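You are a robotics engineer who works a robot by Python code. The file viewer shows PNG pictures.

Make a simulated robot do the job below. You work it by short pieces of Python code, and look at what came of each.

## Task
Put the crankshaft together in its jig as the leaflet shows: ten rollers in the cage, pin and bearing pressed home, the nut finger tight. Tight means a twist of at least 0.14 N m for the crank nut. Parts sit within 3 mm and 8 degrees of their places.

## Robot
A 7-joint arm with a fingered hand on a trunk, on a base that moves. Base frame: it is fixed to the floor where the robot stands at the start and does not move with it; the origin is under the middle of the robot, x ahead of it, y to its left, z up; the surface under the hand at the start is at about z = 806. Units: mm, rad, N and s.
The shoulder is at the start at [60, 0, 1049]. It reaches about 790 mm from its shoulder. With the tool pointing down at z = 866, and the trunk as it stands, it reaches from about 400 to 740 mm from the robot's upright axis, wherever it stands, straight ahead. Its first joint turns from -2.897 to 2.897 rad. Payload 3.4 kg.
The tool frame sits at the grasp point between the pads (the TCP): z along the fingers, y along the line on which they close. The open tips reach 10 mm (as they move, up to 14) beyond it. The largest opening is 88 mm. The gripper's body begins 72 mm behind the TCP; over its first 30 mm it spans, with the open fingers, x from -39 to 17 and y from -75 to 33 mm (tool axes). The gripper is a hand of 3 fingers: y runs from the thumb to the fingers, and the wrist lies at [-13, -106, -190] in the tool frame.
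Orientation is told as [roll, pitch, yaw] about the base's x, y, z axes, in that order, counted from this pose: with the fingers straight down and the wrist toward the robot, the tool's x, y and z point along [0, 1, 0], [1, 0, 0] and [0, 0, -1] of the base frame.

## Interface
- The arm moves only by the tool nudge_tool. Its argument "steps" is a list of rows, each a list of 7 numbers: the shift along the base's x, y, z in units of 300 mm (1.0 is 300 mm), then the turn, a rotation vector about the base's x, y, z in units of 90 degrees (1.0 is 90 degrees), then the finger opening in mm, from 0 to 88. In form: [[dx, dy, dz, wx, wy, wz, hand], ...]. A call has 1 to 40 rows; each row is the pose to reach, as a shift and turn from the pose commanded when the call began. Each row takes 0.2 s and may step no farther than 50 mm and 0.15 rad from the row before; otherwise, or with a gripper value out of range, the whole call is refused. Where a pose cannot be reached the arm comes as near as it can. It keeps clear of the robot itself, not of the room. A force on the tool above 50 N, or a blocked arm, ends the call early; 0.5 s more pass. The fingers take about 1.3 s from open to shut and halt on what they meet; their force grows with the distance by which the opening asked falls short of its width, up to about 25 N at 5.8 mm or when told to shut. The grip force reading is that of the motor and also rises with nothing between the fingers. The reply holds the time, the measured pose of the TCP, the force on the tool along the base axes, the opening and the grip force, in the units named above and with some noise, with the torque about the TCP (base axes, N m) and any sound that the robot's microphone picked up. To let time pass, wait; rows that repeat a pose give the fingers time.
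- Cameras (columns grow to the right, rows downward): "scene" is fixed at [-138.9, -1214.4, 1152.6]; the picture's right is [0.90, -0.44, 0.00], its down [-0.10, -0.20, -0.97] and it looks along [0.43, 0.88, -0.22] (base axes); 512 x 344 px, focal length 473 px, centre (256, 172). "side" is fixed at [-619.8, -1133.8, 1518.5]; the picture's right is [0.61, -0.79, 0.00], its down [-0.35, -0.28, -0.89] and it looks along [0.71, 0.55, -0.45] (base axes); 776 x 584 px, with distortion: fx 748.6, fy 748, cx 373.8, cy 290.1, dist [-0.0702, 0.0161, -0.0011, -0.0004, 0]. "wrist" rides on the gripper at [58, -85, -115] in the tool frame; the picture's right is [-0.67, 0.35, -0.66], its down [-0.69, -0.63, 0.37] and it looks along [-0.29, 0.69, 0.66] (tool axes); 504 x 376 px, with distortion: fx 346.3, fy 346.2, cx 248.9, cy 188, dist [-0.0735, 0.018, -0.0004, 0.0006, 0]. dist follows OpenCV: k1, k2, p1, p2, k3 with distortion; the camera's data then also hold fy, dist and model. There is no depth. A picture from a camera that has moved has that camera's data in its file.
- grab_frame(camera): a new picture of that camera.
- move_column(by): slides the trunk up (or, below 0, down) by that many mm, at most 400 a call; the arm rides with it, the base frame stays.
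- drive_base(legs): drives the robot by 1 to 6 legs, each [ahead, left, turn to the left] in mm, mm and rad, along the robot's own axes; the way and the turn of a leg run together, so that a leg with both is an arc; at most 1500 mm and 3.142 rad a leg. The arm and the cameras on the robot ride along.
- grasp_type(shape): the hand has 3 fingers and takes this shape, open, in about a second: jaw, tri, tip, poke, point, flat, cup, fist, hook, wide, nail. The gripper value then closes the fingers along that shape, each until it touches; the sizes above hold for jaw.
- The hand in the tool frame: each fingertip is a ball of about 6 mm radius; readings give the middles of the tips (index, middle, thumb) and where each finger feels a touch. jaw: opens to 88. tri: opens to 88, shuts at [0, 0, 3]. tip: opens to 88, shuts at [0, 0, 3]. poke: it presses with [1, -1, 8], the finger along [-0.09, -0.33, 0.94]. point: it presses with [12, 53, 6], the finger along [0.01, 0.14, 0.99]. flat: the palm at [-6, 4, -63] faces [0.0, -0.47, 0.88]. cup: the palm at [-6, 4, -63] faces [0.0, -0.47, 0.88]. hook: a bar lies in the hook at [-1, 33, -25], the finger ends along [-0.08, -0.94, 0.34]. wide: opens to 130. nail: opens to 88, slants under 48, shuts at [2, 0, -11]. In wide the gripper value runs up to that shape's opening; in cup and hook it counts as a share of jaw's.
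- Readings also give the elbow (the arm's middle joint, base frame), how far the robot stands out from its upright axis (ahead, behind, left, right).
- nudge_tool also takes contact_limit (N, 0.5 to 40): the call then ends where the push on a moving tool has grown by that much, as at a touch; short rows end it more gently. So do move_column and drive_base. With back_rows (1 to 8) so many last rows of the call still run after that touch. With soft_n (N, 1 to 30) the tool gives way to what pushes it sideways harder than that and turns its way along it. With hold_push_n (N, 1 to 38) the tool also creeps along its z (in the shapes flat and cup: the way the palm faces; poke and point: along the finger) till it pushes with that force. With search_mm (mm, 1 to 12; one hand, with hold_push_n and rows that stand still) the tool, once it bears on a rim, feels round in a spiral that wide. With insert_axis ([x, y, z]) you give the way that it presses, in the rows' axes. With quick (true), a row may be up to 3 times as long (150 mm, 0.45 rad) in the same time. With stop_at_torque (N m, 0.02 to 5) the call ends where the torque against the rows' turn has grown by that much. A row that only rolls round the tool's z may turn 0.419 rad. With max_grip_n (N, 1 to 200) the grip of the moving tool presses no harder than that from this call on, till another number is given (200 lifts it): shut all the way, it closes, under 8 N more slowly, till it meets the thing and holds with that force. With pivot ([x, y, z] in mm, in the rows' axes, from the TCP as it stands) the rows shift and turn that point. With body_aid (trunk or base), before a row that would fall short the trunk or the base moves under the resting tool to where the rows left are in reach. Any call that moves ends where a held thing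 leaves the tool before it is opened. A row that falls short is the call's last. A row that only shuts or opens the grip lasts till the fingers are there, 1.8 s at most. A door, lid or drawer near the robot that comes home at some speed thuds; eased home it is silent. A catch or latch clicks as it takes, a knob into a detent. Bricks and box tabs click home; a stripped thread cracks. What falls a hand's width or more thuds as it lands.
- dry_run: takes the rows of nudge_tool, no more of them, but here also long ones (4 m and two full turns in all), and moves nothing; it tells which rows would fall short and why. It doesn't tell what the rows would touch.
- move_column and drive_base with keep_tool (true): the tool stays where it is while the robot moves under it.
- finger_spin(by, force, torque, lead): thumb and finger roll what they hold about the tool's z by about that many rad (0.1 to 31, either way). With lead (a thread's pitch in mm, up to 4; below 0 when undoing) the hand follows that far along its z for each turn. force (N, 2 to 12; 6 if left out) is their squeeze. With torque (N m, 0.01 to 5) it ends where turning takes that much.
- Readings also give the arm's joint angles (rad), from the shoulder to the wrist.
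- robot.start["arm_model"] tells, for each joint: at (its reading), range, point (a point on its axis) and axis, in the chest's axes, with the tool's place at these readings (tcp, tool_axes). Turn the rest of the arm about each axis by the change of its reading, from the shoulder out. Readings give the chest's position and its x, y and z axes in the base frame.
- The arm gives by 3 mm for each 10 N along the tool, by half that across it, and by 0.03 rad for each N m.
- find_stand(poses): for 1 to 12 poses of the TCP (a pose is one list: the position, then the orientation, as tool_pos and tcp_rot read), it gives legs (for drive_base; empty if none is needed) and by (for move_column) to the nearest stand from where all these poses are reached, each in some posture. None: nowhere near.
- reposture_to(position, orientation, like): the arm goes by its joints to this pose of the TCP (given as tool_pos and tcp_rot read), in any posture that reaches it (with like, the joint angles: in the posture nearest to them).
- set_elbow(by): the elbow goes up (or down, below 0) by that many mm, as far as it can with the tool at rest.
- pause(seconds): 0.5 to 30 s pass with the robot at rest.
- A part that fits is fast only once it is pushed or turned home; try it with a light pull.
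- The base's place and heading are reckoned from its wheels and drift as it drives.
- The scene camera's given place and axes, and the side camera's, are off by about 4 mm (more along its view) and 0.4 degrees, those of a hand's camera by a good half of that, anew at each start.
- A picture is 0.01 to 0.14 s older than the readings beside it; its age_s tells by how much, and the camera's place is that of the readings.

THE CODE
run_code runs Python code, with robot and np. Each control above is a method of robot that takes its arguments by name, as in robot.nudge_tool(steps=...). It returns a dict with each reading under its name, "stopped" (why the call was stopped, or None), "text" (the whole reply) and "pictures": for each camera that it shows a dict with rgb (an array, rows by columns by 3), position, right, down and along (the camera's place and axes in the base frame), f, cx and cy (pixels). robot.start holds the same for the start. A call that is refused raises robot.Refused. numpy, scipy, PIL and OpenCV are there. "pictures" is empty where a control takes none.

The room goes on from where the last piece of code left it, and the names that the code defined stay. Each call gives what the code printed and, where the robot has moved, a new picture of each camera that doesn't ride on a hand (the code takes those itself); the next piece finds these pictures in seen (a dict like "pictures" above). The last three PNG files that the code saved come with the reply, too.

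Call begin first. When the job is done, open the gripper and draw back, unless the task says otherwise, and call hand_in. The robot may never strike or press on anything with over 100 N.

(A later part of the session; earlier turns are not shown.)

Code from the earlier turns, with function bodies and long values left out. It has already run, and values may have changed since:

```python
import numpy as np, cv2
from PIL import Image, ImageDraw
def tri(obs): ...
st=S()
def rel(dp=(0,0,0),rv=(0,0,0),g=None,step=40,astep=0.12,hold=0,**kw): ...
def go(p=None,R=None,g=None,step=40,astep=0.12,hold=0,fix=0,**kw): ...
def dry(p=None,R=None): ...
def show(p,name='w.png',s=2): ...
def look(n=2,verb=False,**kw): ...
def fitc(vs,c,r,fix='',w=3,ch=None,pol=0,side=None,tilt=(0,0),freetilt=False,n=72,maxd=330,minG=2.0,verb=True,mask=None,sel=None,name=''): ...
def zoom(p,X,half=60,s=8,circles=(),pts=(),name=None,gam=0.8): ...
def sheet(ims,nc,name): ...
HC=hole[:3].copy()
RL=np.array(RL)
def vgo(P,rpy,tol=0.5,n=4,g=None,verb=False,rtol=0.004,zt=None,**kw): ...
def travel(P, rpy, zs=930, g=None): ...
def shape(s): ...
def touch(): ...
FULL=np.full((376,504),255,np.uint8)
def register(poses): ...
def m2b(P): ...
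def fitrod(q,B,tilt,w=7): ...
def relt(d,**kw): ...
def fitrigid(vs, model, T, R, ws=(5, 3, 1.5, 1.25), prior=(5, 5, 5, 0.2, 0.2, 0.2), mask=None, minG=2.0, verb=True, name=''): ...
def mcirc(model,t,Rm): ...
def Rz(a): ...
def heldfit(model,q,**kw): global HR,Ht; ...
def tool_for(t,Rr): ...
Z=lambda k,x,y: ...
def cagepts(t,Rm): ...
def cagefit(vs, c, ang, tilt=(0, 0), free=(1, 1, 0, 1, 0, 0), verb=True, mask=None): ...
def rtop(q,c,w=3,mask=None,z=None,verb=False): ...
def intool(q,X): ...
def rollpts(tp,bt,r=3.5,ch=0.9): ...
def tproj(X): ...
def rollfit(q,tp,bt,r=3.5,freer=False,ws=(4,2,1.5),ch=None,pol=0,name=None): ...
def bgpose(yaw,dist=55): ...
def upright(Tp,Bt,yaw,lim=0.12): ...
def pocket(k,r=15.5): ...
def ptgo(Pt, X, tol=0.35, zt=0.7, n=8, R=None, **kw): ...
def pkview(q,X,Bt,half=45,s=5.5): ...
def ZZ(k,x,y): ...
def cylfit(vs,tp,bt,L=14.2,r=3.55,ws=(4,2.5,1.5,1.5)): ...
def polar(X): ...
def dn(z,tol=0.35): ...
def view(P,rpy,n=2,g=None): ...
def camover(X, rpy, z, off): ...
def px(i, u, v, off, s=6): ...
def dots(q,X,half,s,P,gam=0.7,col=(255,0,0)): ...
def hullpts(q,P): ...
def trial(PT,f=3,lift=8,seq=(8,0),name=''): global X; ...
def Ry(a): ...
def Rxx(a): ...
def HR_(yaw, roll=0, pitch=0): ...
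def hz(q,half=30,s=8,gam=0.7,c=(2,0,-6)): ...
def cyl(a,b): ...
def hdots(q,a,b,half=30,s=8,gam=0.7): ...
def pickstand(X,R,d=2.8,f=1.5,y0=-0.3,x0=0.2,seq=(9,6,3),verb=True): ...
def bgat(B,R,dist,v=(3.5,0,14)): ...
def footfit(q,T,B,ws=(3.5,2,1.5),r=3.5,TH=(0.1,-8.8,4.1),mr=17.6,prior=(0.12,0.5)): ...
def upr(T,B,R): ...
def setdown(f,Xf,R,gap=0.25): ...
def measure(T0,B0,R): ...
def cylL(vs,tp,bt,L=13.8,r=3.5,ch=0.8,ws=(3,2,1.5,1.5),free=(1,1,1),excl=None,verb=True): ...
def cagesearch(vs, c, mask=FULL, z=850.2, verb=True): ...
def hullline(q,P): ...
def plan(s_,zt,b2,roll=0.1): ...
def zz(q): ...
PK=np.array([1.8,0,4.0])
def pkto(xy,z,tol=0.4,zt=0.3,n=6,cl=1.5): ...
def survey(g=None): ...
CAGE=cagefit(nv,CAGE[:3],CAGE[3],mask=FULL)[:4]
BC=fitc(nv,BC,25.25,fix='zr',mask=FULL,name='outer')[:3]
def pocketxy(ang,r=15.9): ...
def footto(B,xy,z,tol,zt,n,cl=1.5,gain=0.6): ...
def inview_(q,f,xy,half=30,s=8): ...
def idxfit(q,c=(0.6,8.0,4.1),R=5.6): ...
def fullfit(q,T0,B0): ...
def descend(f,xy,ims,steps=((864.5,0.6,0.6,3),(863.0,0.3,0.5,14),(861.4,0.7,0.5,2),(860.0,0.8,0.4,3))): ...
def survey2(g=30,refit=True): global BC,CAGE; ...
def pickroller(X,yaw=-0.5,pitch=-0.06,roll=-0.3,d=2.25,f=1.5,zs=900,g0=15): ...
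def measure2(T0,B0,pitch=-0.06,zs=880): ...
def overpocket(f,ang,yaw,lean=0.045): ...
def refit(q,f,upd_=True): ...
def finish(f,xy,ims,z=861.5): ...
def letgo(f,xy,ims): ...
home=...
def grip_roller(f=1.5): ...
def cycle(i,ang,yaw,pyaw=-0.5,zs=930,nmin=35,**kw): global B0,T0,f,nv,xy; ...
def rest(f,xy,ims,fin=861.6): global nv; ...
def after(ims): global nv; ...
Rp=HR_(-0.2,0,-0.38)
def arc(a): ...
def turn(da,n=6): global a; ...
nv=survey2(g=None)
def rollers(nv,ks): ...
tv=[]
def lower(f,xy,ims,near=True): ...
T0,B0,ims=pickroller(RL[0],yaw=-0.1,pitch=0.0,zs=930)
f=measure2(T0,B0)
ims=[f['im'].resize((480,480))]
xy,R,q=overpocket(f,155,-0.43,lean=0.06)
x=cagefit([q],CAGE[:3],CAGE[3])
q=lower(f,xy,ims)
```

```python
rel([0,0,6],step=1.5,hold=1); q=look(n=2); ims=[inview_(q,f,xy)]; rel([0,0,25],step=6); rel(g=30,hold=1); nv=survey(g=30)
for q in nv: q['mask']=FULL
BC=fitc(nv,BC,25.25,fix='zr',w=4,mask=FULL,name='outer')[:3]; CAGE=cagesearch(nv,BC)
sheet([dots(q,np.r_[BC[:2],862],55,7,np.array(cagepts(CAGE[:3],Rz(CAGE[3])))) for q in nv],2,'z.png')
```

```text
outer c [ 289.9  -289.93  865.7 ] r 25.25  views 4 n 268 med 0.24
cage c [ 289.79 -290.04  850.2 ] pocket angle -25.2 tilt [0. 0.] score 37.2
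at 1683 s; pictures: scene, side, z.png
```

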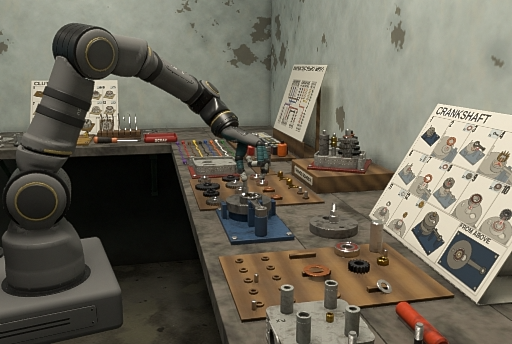

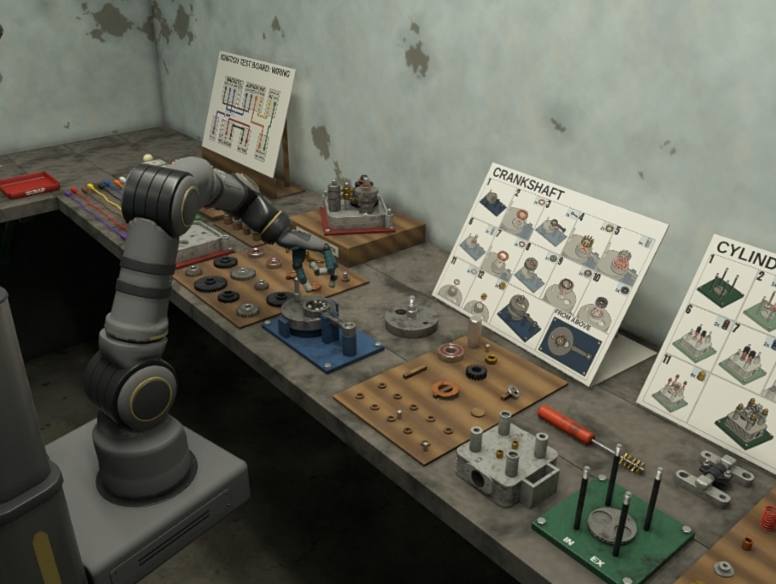

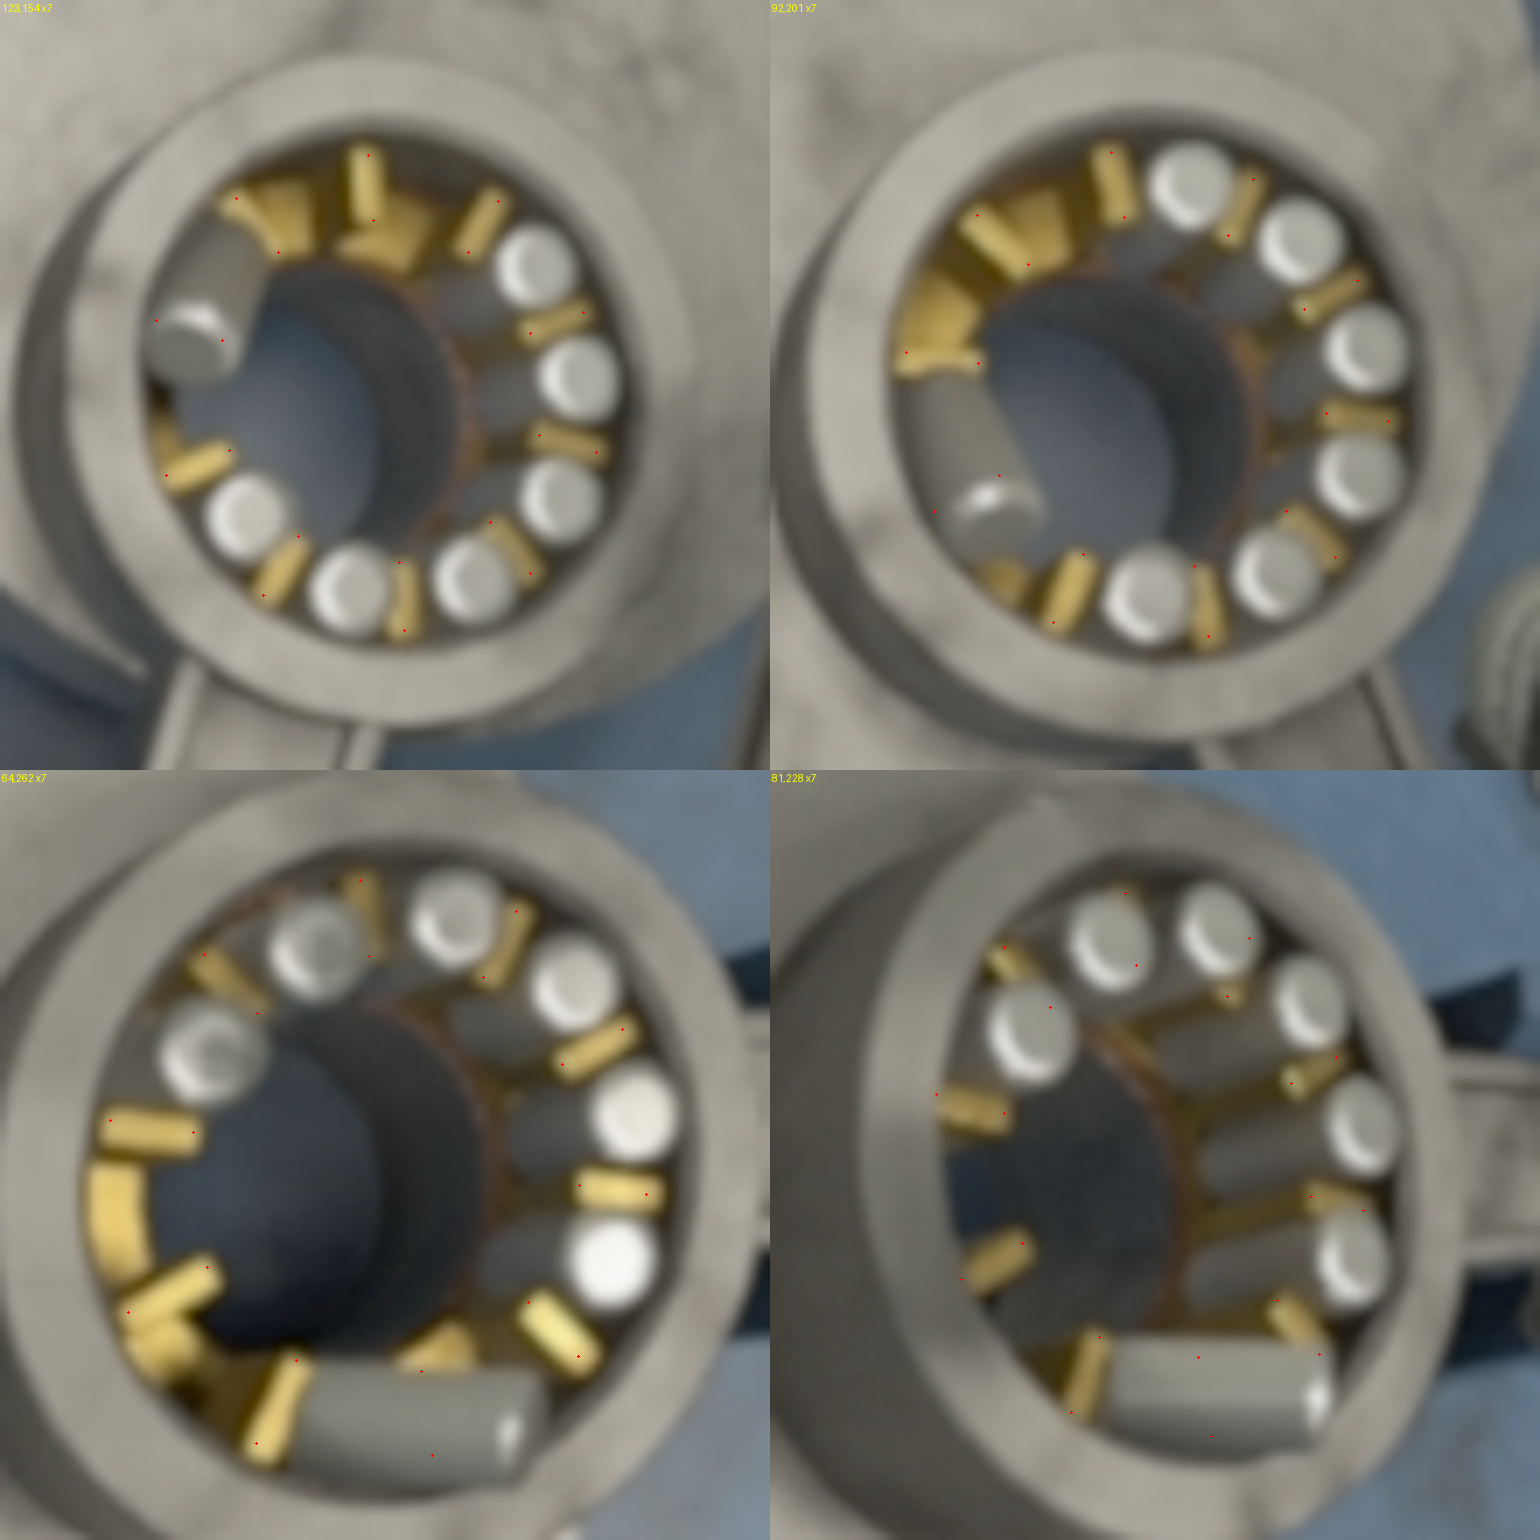

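```python
A,e=tri([(nv[0],123+190/7-.5,154+348/7-.5),(nv[1],92+230/7-.5,201+525/7-.5),(nv[2],64+528/7-.5,262+660/7-.5),(nv[3],81+552/7-.5,228+625/7-.5)]); print(A,e)
B,e=tri([(nv[0],123+225/7-.5,154+252/7-.5),(nv[1],92+168/7-.5,201+385/7-.5),(nv[2],64+290/7-.5,262+652/7-.5),(nv[3],81+325/7-.5,228+625/7-.5)]); print(B,e,np.linalg.norm(A-B))
a0=(A-B)/np.linalg.norm(A-B); 
tb,bb,cpb=cylL(nv,A,A-14*a0,L=14.0,r=3.5,free=(0,0,0),ws=(2,1.5,1.25)); a_=(tb-bb)/14; print((A-tb)@a_); sh=(A-tb)@a_*0.6; tp_=tb+sh*a_; bt_=bb+sh*a_
nin=np.cross([0,0,1.],a_); nin/=np.linalg.norm(nin); mup=np.cross(a_,nin); print(tp_,bt_,nin,polar if 0 else '')
for P in (tp_,bt_): d=P[:2]-CAGE[:2]; print(np.linalg.norm(d).round(1),np.degrees(np.arctan2(d[1],d[0])).round(1))
for ang in (138,134,131,128,125):
    p=BC[:2]+14.5*np.array([np.cos(np.radians(ang)),np.sin(np.radians(ang))])
    for z in np.arange(874,865,-0.05):
        D=np.r_[p,z]-bt_; s=D@a_
        if np.linalg.norm(D-s*a_)<8.9: break
    print(ang,p.round(2),'z',z.round(2),'station',s.round(2),'lateral',(D@nin).round(2))
sheet([dots(q,(tp_+bt_)/2,30,8,hullline(q,cyl(tp_,bt_))) for q in nv],4,'z.png')
```

```text
[ 272.12  -290.872  869.925] [array([-0., -0.]), array([-0.5,  0.1]), array([-0.1, -0.6]), array([0.3, 0.1])]
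[ 276.871 -280.797  860.562] [array([ 0.6, -0.8]), array([-0.8,  1. ]), array([ 0.9, -0.8]), array([-0.4, -0.1])] 14.551655022441814
cyl centre [ 273.88 -285.88  865.37] axis [-0.322 -0.634  0.703] tilt 45.4 L,r,ch [14.    3.78  0.8 ] n 407 med 0.24
-0.061287817429110936
[ 271.637 -290.295  870.26 ] [ 276.149 -281.414  860.422] [ 0.892 -0.453  0.   ] 
18.2 -179.2
16.1 147.7
138 [ 279.12 -280.23] z 870.15 station 5.12 lateral 2.11
134 [ 279.83 -279.5 ] z 869.1 station 3.7 lateral 2.41
131 [ 280.39 -278.99] z 868.3 station 2.63 lateral 2.68
128 [ 280.97 -278.5 ] z 867.45 station 1.54 lateral 2.98
125 [ 281.58 -278.05] z 866.6 station 0.46 lateral 3.32
at 1683 s; pictures: z.png
```

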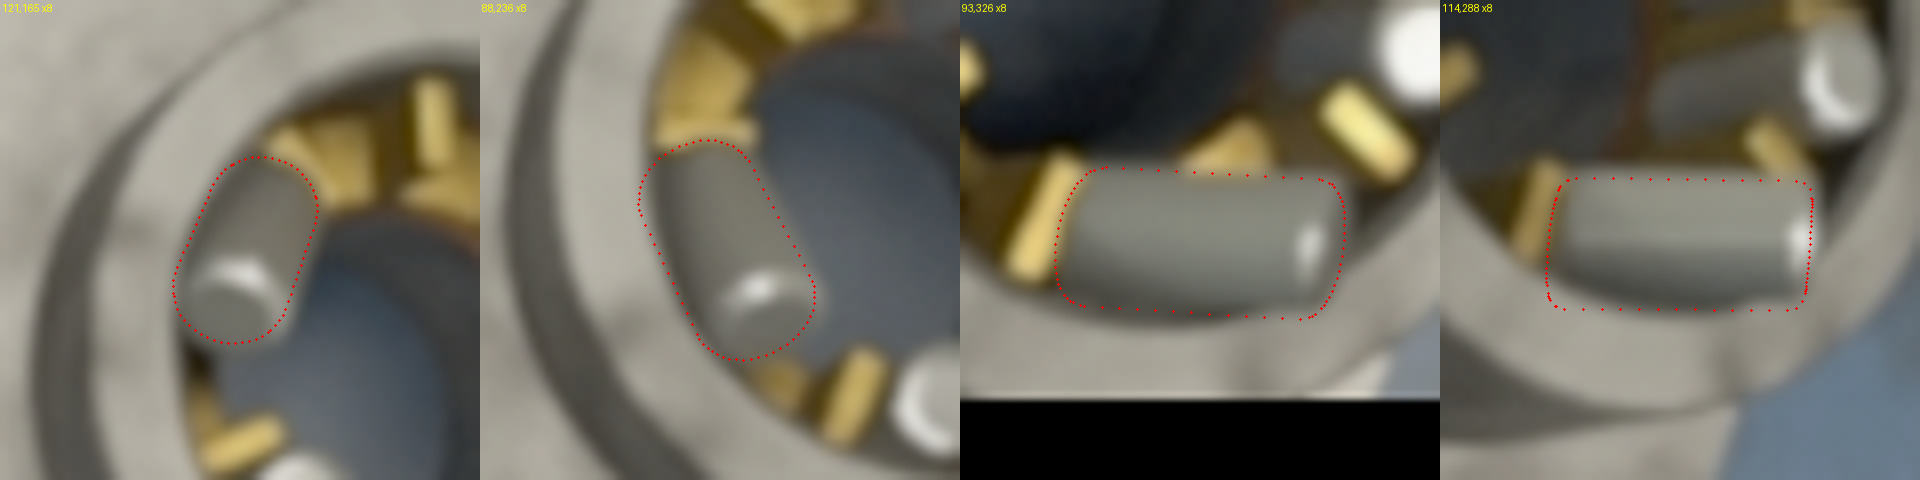

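```python
def pokefix(ang,yaw,r=14.5,zmin=866.8):
    global Rp
    Rp=HR_(yaw,0,-0.1); pk=BC[:2]+r*np.array([np.cos(np.radians(ang)),np.sin(np.radians(ang))])
    go([st.p[0],st.p[1],920],hold=0)
    if st.r['shape']!='poke': shape('poke')
    go(np.r_[pk,915]-Rp@PK,Rp,hold=1,astep=0.09); q=vgo(np.r_[pk,885]-Rp@PK,Rp,tol=0.8)
    for z in (876,872,870.3): q=pkto(pk,z,0.4 if z<873 else 0.7,n=8)
    for i in range(10):
        q=look(n=1); b=q['P']+q['R']@PK
        rel(np.r_[(pk-b[:2])*0.5,-0.55],hold=4); q=look(n=1); b=q['P']+q['R']@PK; F=st.r.get('mean force'); print(b.round(2),F,st.r.get('touch'))
        if F[2]>0.8 or b[2]<zmin: break
    rel([0,0,6],step=1.5,hold=1); rel([0,0,30],step=6)
pokefix(132,-0.8); nv=survey2(g=None)
sheet([dots(q,np.r_[BC[:2],862],55,5.5,np.array(cagepts(CAGE[:3],Rz(CAGE[3])))) for q in nv],3,'z.png')
```

```text
at [ 279.05 -279.78  889.7 ] rpy [-0.    -0.102 -0.803] err [-0.42 -0.34 -0.72] n 215 sd [0.03 0.06 0.13]
ball [ 280.13 -279.31  876.16]  [-0.3, -0.4, -0.8] None
ball [ 279.75 -278.79  872.14]  [-0.3, -0.4, 0.1] None
ball [ 280.13 -278.91  870.38]  [0.1, -1.0, -0.5] None
[ 279.96 -279.05  870.19] [-0.1, -0.14, -0.11] None
[ 280.05 -279.71  869.21] [0.35, 0.26, 0.18] None
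[ 280.34 -279.05  868.5 ] [0.03, -0.05, 0.24] None
[ 280.27 -279.04  868.56] [-0.16, 0.3, -0.01] None
[ 280.33 -279.28  868.52] [-0.13, 0.03, 0.02] None
[ 279.99 -279.16  867.54] [0.0, -0.01, 0.76] None
[ 279.99 -279.17  867.38] [0.17, 0.23, 1.04] None
outer c [ 289.8  -289.89  865.7 ] r 25.25  views 3 n 206 med 0.4
cage c [ 289.6  -290.34  850.2 ] pocket angle -24.7 tilt [0. 0.] score 44.1
at 1719 s; pictures: scene, side, z.png
```

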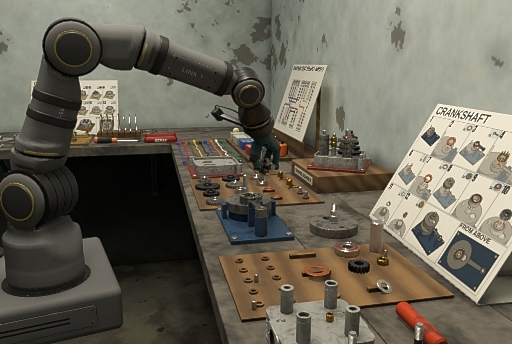

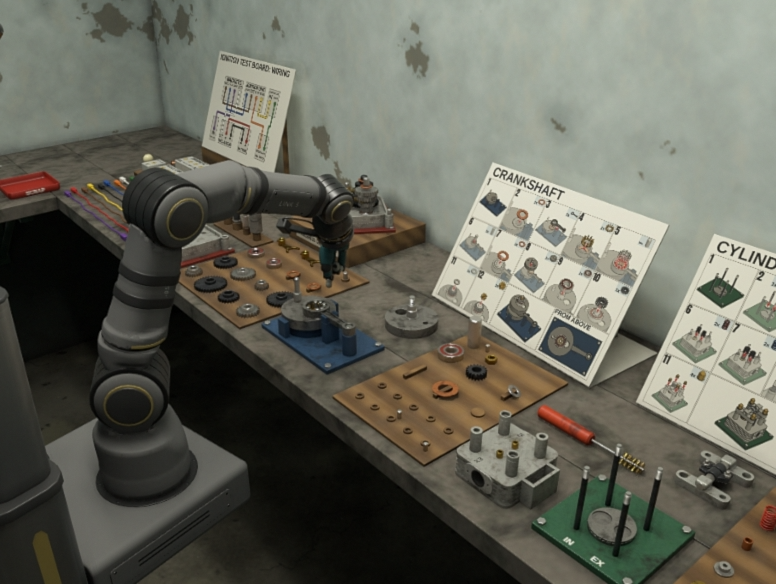

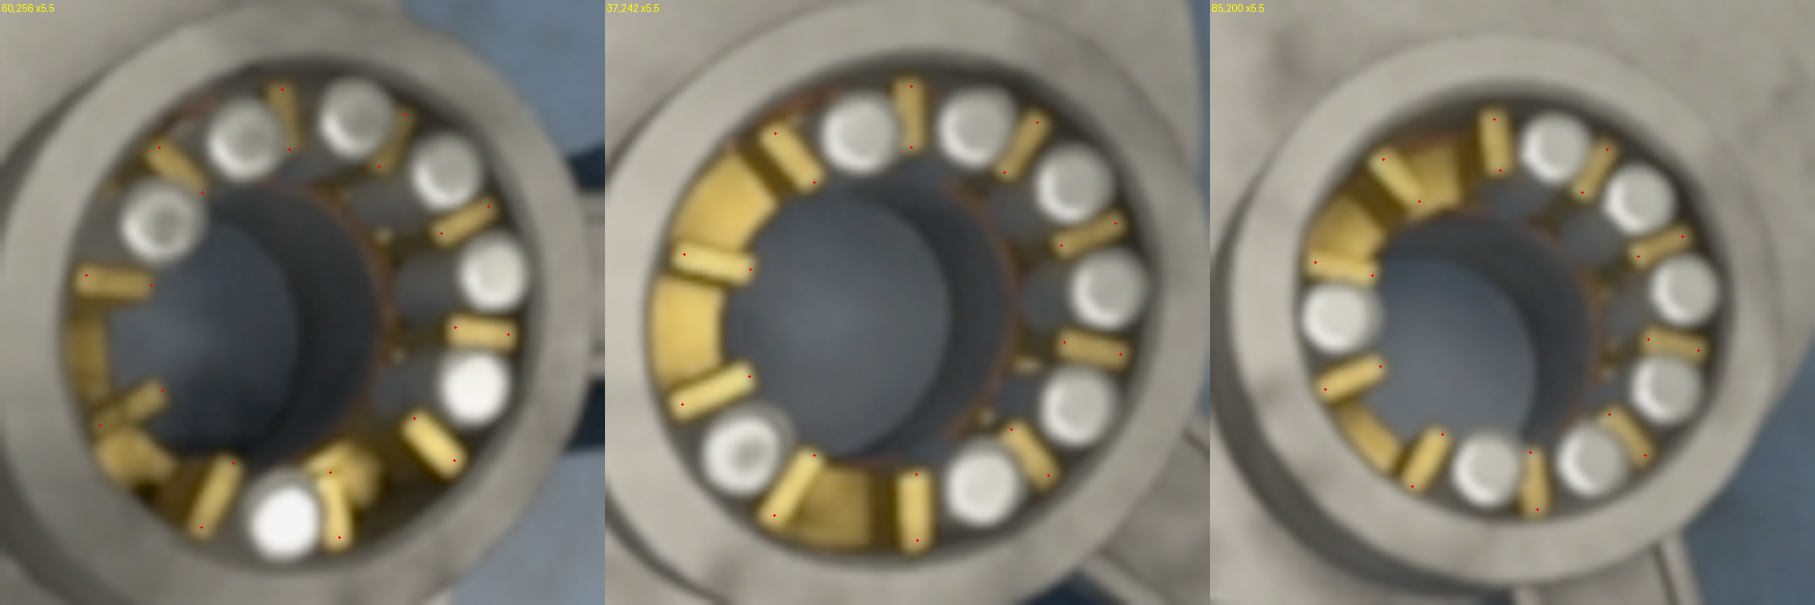

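```python
import functools
_pxy=pocketxy
def pocketxy(ang,r=15.55): return _pxy(ang,r)
go([300,-330,935],HR_(0,0,0),hold=0,astep=0.1); shape('tip'); rel(g=15,hold=2)
def lower(f,xy,ims):
    for z,tol,zt,n in ((873,0.8,1,3),(869,0.6,0.6,4),(866.9,0.3,0.45,25),(864.8,0.7,0.7,1),(863.2,0.35,0.45,25)):
        footto(f['B'],xy,z,tol,zt,n); q=look(n=3)
        if st.r.get('touch') is None and st.r['finger_gap']<3.5 or (st.r['stopped'] and 'left' in st.r['stopped']): print('LEFT'); ims.append(inview_(q,f,xy)); return q
        if z<870: refit(q,f,z>866)
        if z<867: ims.append(inview_(q,f,xy))
    return q
T0,B0,ims=pickroller(RL[1],yaw=0.3,pitch=-0.02,d=3.1,zs=930); f=measure2(T0,B0); ims=[f['im'].resize((480,480))]
xy,R,q=overpocket(f,-168.5,-0.05,lean=0.07); x=cagefit([q],CAGE[:3],CAGE[3]); print('  elbow',st.r['elbow'],'loc',q['n'],q['sd'].round(2),'cage diff',(x[:2]-CAGE[:2]).round(2))
q=lower(f,xy,ims); sheet(ims,4,'z.png')
```

```text
at [ 170.04 -570.79  852.23] rpy [-0.302 -0.019  0.297] err [-0.14  0.03 -1.76] n 127 sd [0.25 0.32 0.34]
  top [ 170.   -571.94  818.4 ] (32, np.float64(0.10295512499359899)) 134
  top [ 170.3  -571.87  818.4 ] (32, np.float64(0.204745009161728)) 111
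  err [ 0.14 -0.06 -0.14] moved [-0.68  0.62  0.  ] top in tool [ 0.21 -0.4   0.96] foot [ 4.32 -0.69 14.18] (32, np.float64(0.24640824137443135))
  err [0.24 0.06 0.16] moved [ 0.71 -1.12  0.  ] top in tool [-1.74  0.46  1.28] foot [ 2.38  0.19 14.51] (32, np.float64(0.2496978001764874))
  grip 5.9 1.9 [[-0.1, 3.2, 1.8], None, [0.2, -4.2, 2.5]] [0.3, 7.9, 2.9] [0.1, -8.5, 1.7]
  idx [1.42 6.76 4.1 ] 0.05 T [-0.5  -1.07  1.22] B [ 3.1  -1.07 14.47] shift [ 0.72 -1.26 -0.03] 45 0.02 0.81
  gap 5.9 1.9
  pocket -168.7 [ 274.53 -293.37] rpy [-0.282  0.068 -0.051] axis [-0.07 -0.01 -0.98]
at [ 277.26 -291.96  893.81] rpy [-0.278  0.068 -0.047] err [-0.61 -0.45  0.85] n 130 sd [0.05 0.04 0.1 ]
cage c [ 289.58 -289.97  850.2 ] pocket angle -24.7 tilt [0. 0.] score 21.9
  elbow [-101.1, -320.4, 1191.3] loc 134 [0.04 0.03 0.09] cage diff [-0.03  0.37]
  foot [ -0.57   0.43 872.01] n 116  [[0.2, 2.2, 3.5], None, [0.3, -4.3, 1.7]]
  foot [  0.06   0.11 869.22] n 119  [[0.6, 2.6, 3.1], None, [-0.1, -4.2, 2.2]]
     refit [ 0.45 -0.88 -0.11] 48 0.16 poor
  foot [ -0.03   0.27 867.02] n 111  [[1.3, 3.2, 3.2], None, [0.1, -3.5, 2.1]]
     refit [ 0.11 -0.   -0.03] 42 0.16 poor
  foot [  0.4   -0.4  866.24] n 108  [[0.5, 3.5, 2.9], None, [0.1, -3.8, 1.7]]
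     refit [-0.01  0.07 -0.  ] 42 0.17 poor
  foot [ -0.32  -1.09 861.36] n 116 stopped in row 2: the held thing left th None
LEFT
at 1780 s; pictures: scene, side, z.png
```

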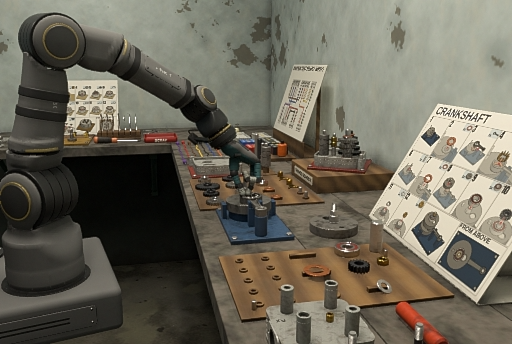

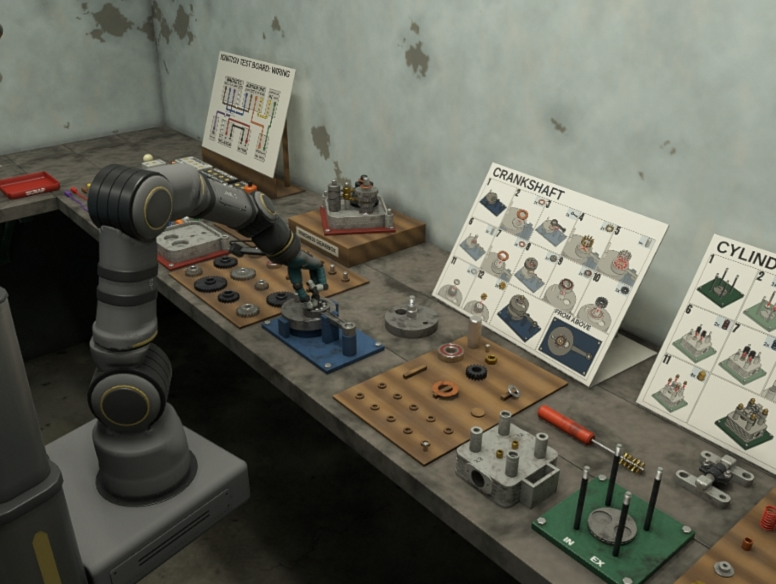

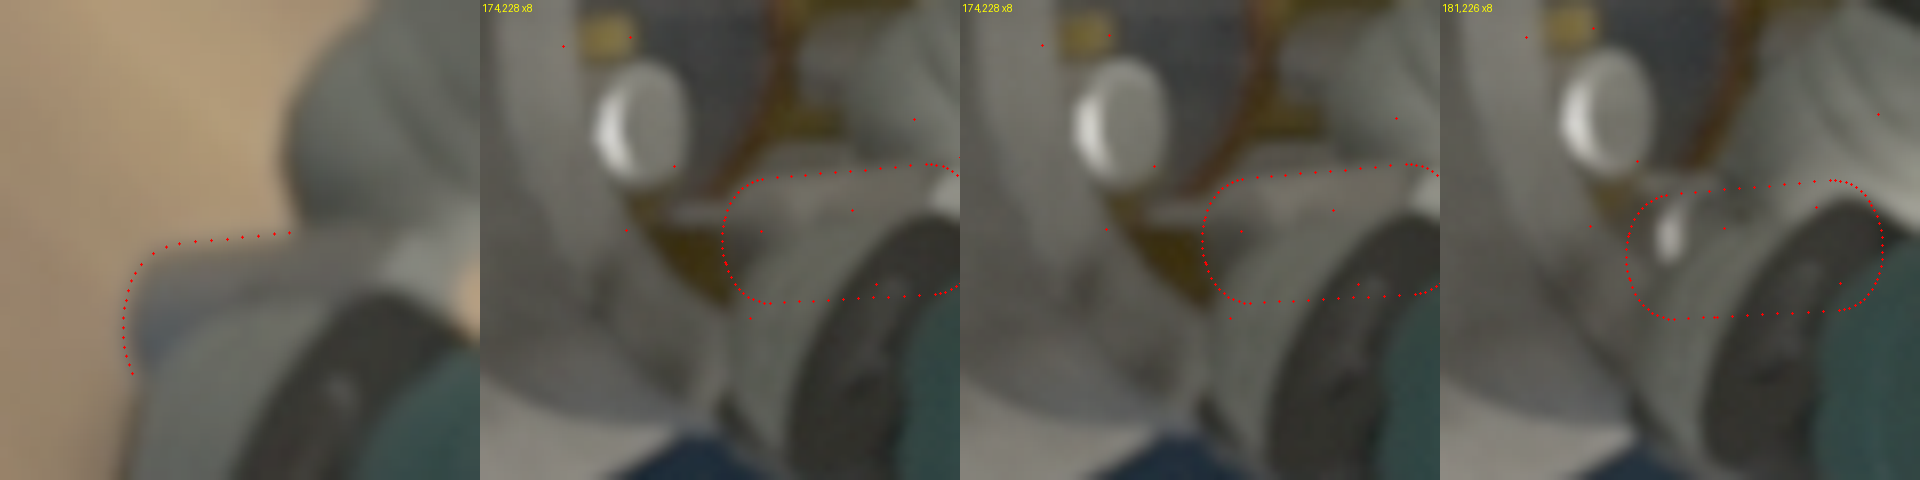

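```python
after([])
```

```text
elbow [-92.2, -331.3, 1189.9]
outer c [ 290.03 -290.01  865.7 ] r 25.25  views 3 n 201 med 0.36
cage c [ 289.7  -290.21  850.2 ] pocket angle -24.8 tilt [0. 0.] score 44.0
at 1794 s; pictures: scene, side, z.png
```

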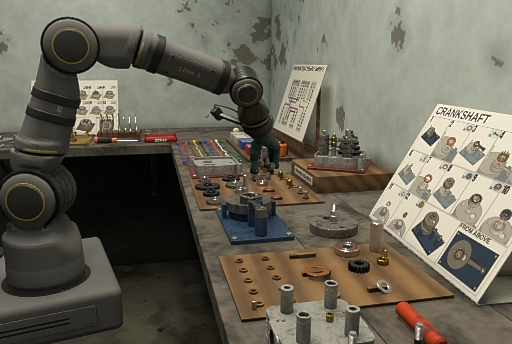

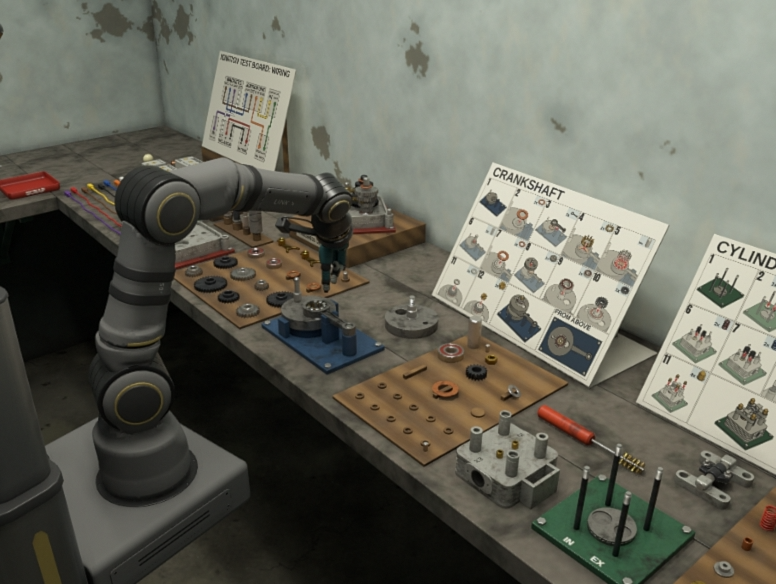

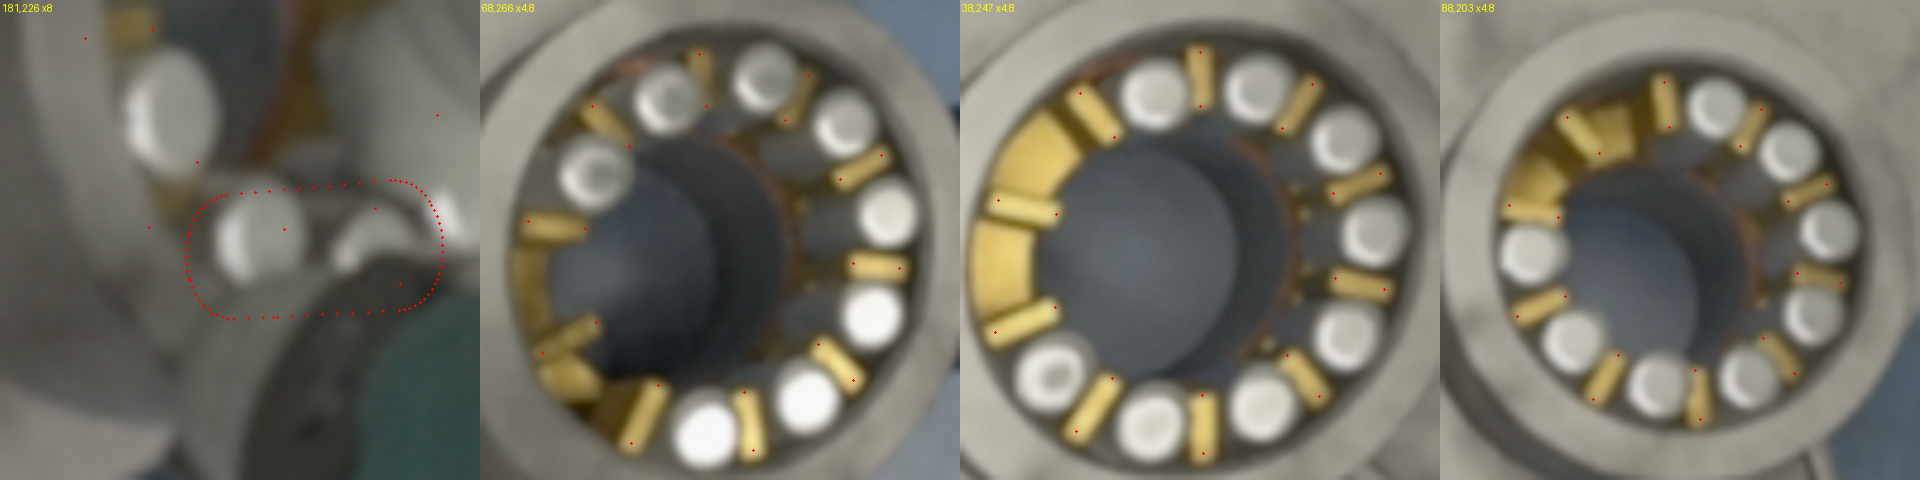

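```python
R=HR_(-0.5,-0.3,-0.02); print(dry(RL[4]+[0,0,2],R)[:60])
travel([150,-640,890],R,zs=935,g=30); q1=look(n=3,verb=True); go([135,-650,870],R,hold=1); q2=look(n=3,verb=True)
sheet([zoom(q,RL[4],50,7,circles=[(RL[4],3)]) for q in (q1,q2)],2,'z.png'); show(q2)
```

```text
every row is in reach
fingertips at the last pose, as now be
loc n 74 / 98 med 0.33 d [-0.738 -0.234  0.54 ] [ 0.255  0.318 -2.811] sd tcp [0.231 0.109 0.339]
loc n 59 / 77 med 0.34 d [-1.02   1.067 -0.459] [ 0.089 -0.157  0.689] sd tcp [0.279 0.141 0.342]
at 1800 s; pictures: scene, side, z.png, w.png
```

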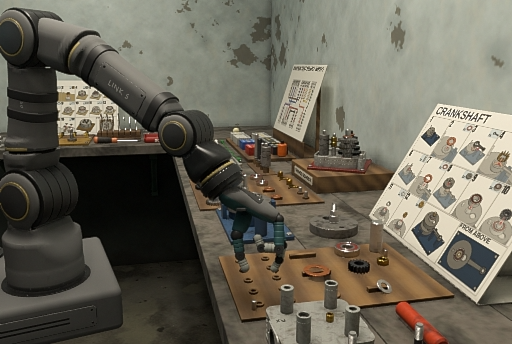

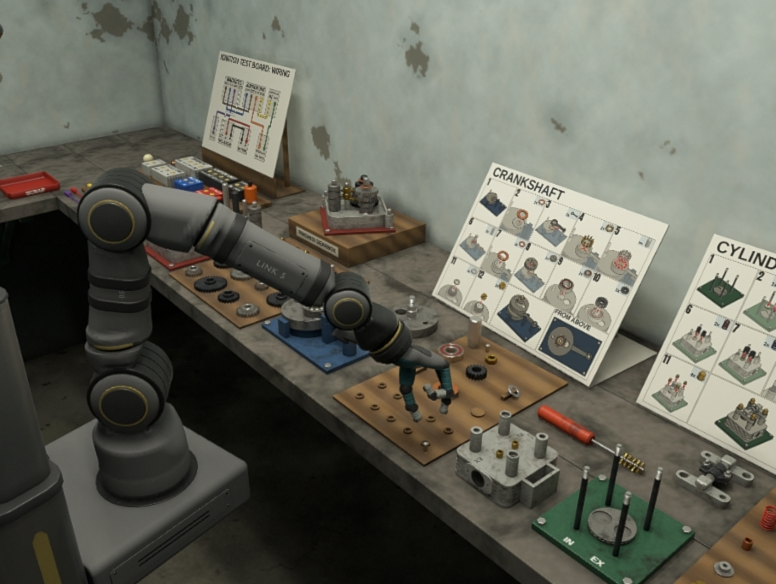

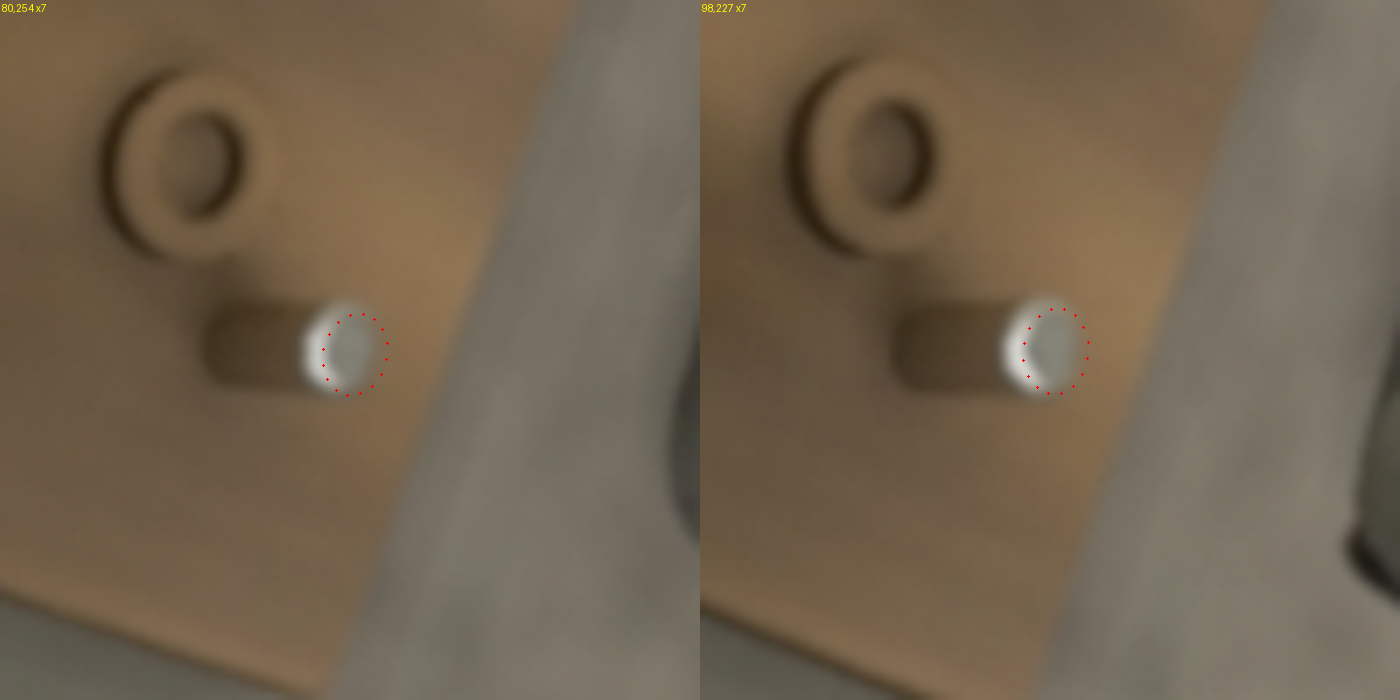

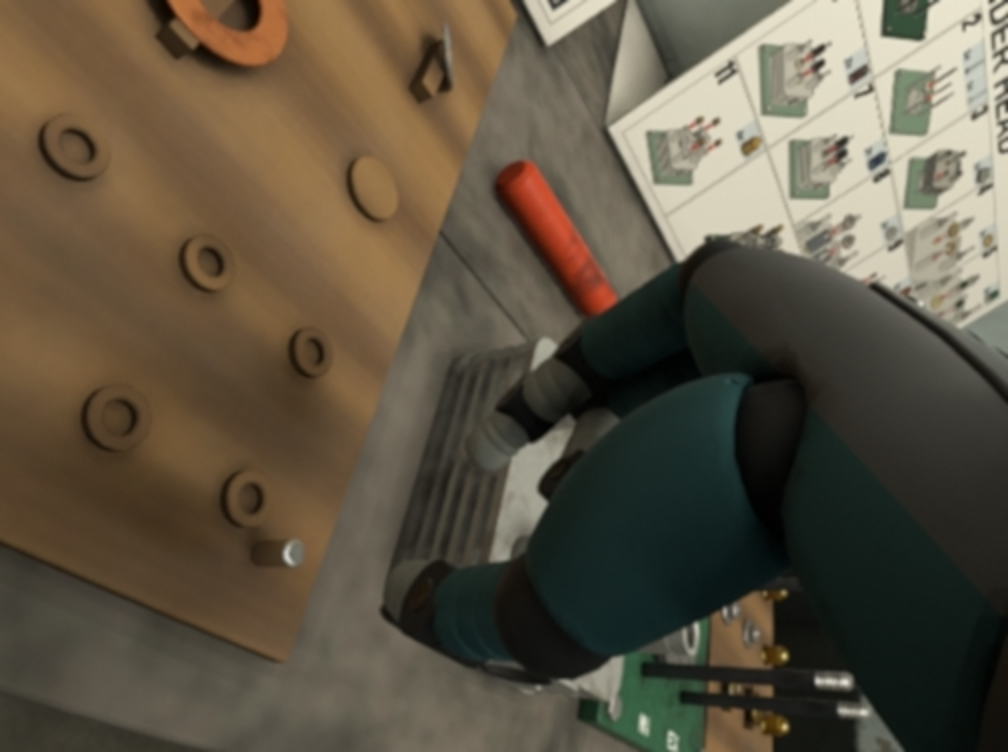

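```python
c=fitc([q1,q2],[128.6,-649.8,818.4],3.0,fix='r',w=4,ch=[0,0,1],pol=-1,n=32,mask=FULL); RL[4]=rtop(q2,[128.6,-649.8,818.4],w=4,z=818.4,verb=True)
T0,B0,ims=pickroller(RL[4],yaw=-0.6,pitch=-0.02,d=3.1,zs=870); f=measure2(T0,B0); ims=[f['im'].resize((480,480))]
assert f['n']>=30 and f['med']<0.12 and np.linalg.norm(f['B']-B0)<2.6
xy,R,q=overpocket(f,119,-0.95,lean=0.07); x=cagefit([q],CAGE[:3],CAGE[3]); print('  elbow',st.r['elbow'],'loc',q['n'],q['sd'].round(2),'cage diff',(x[:2]-CAGE[:2]).round(2))
sheet(ims+[inview_(q,f,xy)],2,'z.png'); show(q)
```

```text
c [ 128.76 -648.57  819.6 ] r 3.0  views 2 n 64 med 0.16
top c [ 128.86 -649.65  818.4 ] r 3.0  views 1 n 32 med 0.17
at [ 127.04 -647.6   850.33] rpy [-0.299 -0.026 -0.595] err [ 2.32 -1.51  0.14] n 54 sd [0.41 0.34 0.39]
  top [ 129.08 -650.26  818.4 ] (32, np.float64(0.28596259244488925)) 51
  top [ 128.83 -650.37  818.4 ] (20, np.float64(0.18328554821107415)) 52
  err [-0.52  0.16 -0.68] moved [-0.31 -0.29  0.  ] top in tool [-0.73 -0.64  1.83] foot [ 3.37 -0.99 15.05] (19, np.float64(0.30206564252658863))
  grip 8.1 1.3 [[0.3, 3.0, 2.7], None, [0.2, -4.1, 2.4]] [0.8, 7.7, 2.2] [-0.2, -9.8, 2.5]
Traceback (most recent call last):
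  File "code168", line 2, in <module>
    T0,B0,ims=pickroller(RL[4],yaw=-0.6,pitch=-0.02,d=3.1,zs=870); f=measure2(T0,B0); ims=[f['im'].resize((480,480))]
              ~~~~~~~~~~^^^^^^^^^^^^^^^^^^^^^^^^^^^^^^^^^^^^^^^^^
RuntimeError: no grip
at 1831 s; pictures: scene, side, z.png
```

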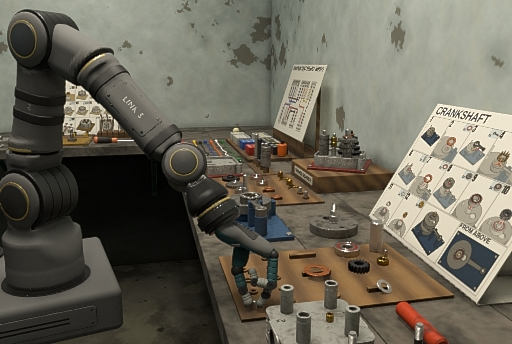

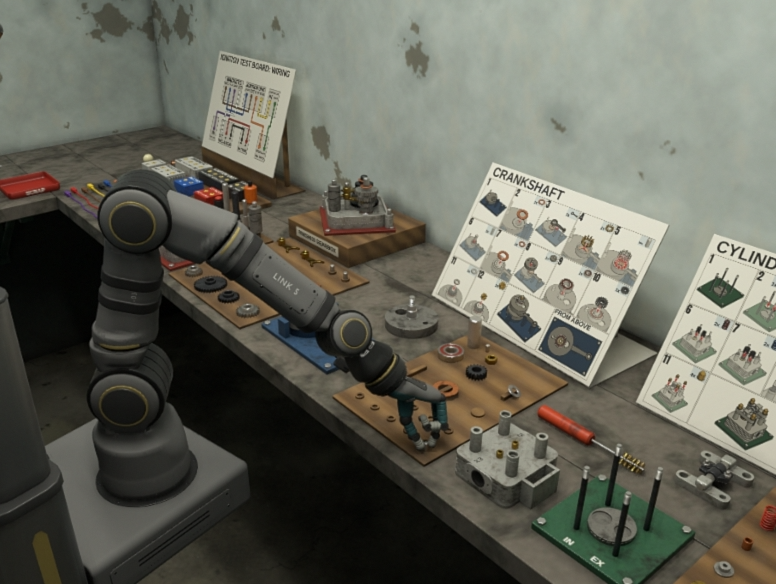

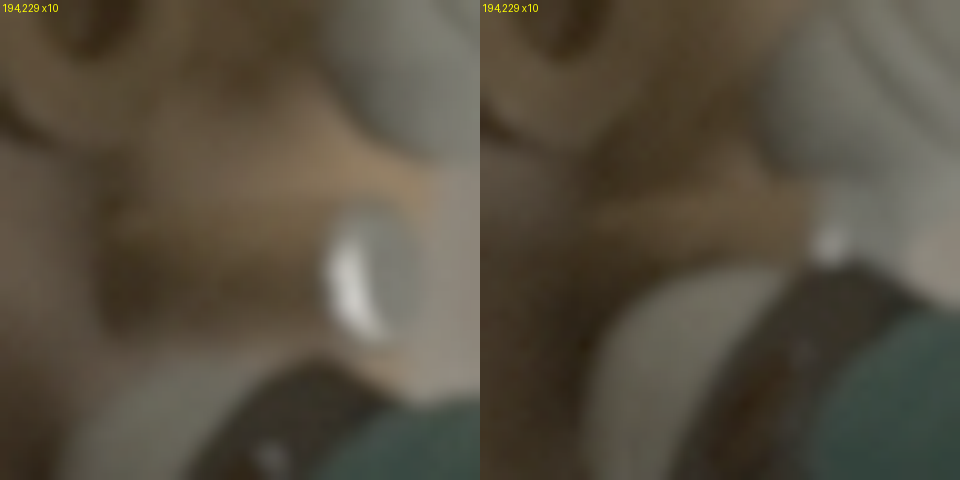

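```python
T0,B0=st.TB; rel([0,0,6],step=2); rel([0,0,20],step=7); touch()
f=measure2(T0,B0,zs=860); ims=[f['im'].resize((480,480))]
X,ft=setdown(f,[307,-640],upr(f['T'],f['B'],HR_(-0.5,-0.3,0)),gap=0.55); RL[4]=X
rel([0,0,14],step=4); q=look(n=2); ims.append(zoom(q,X,30,8,circles=[(X,3)])); sheet(ims,2,'z.png')
```

```text
['touch: [[0.5, 2.5, 2.3], -, [1.1, -4.3, 3.4]]'] [[0.8, 7.7, 2.2], [-7.3, -3.3, -41.4], [-0.2, -9.8, 2.5]]
  idx [1.22 7.85 4.1 ] 0.04 T [-0.07 -0.03  1.79] B [ 3.58 -0.68 15.07] shift [0.21 0.31 0.02] 48 0.04 0.84
  gap 8.1 1.3
pred [ 309.15 -639.25  804.69] landed [ 308.92 -639.03  818.4 ] diff in tool [ 0.08 -0.3  -0.04] (32, np.float64(0.395546486617336)) fit at release [ 2.54 -3.21 15.23] 34
at 1851 s; pictures: scene, side, z.png
```

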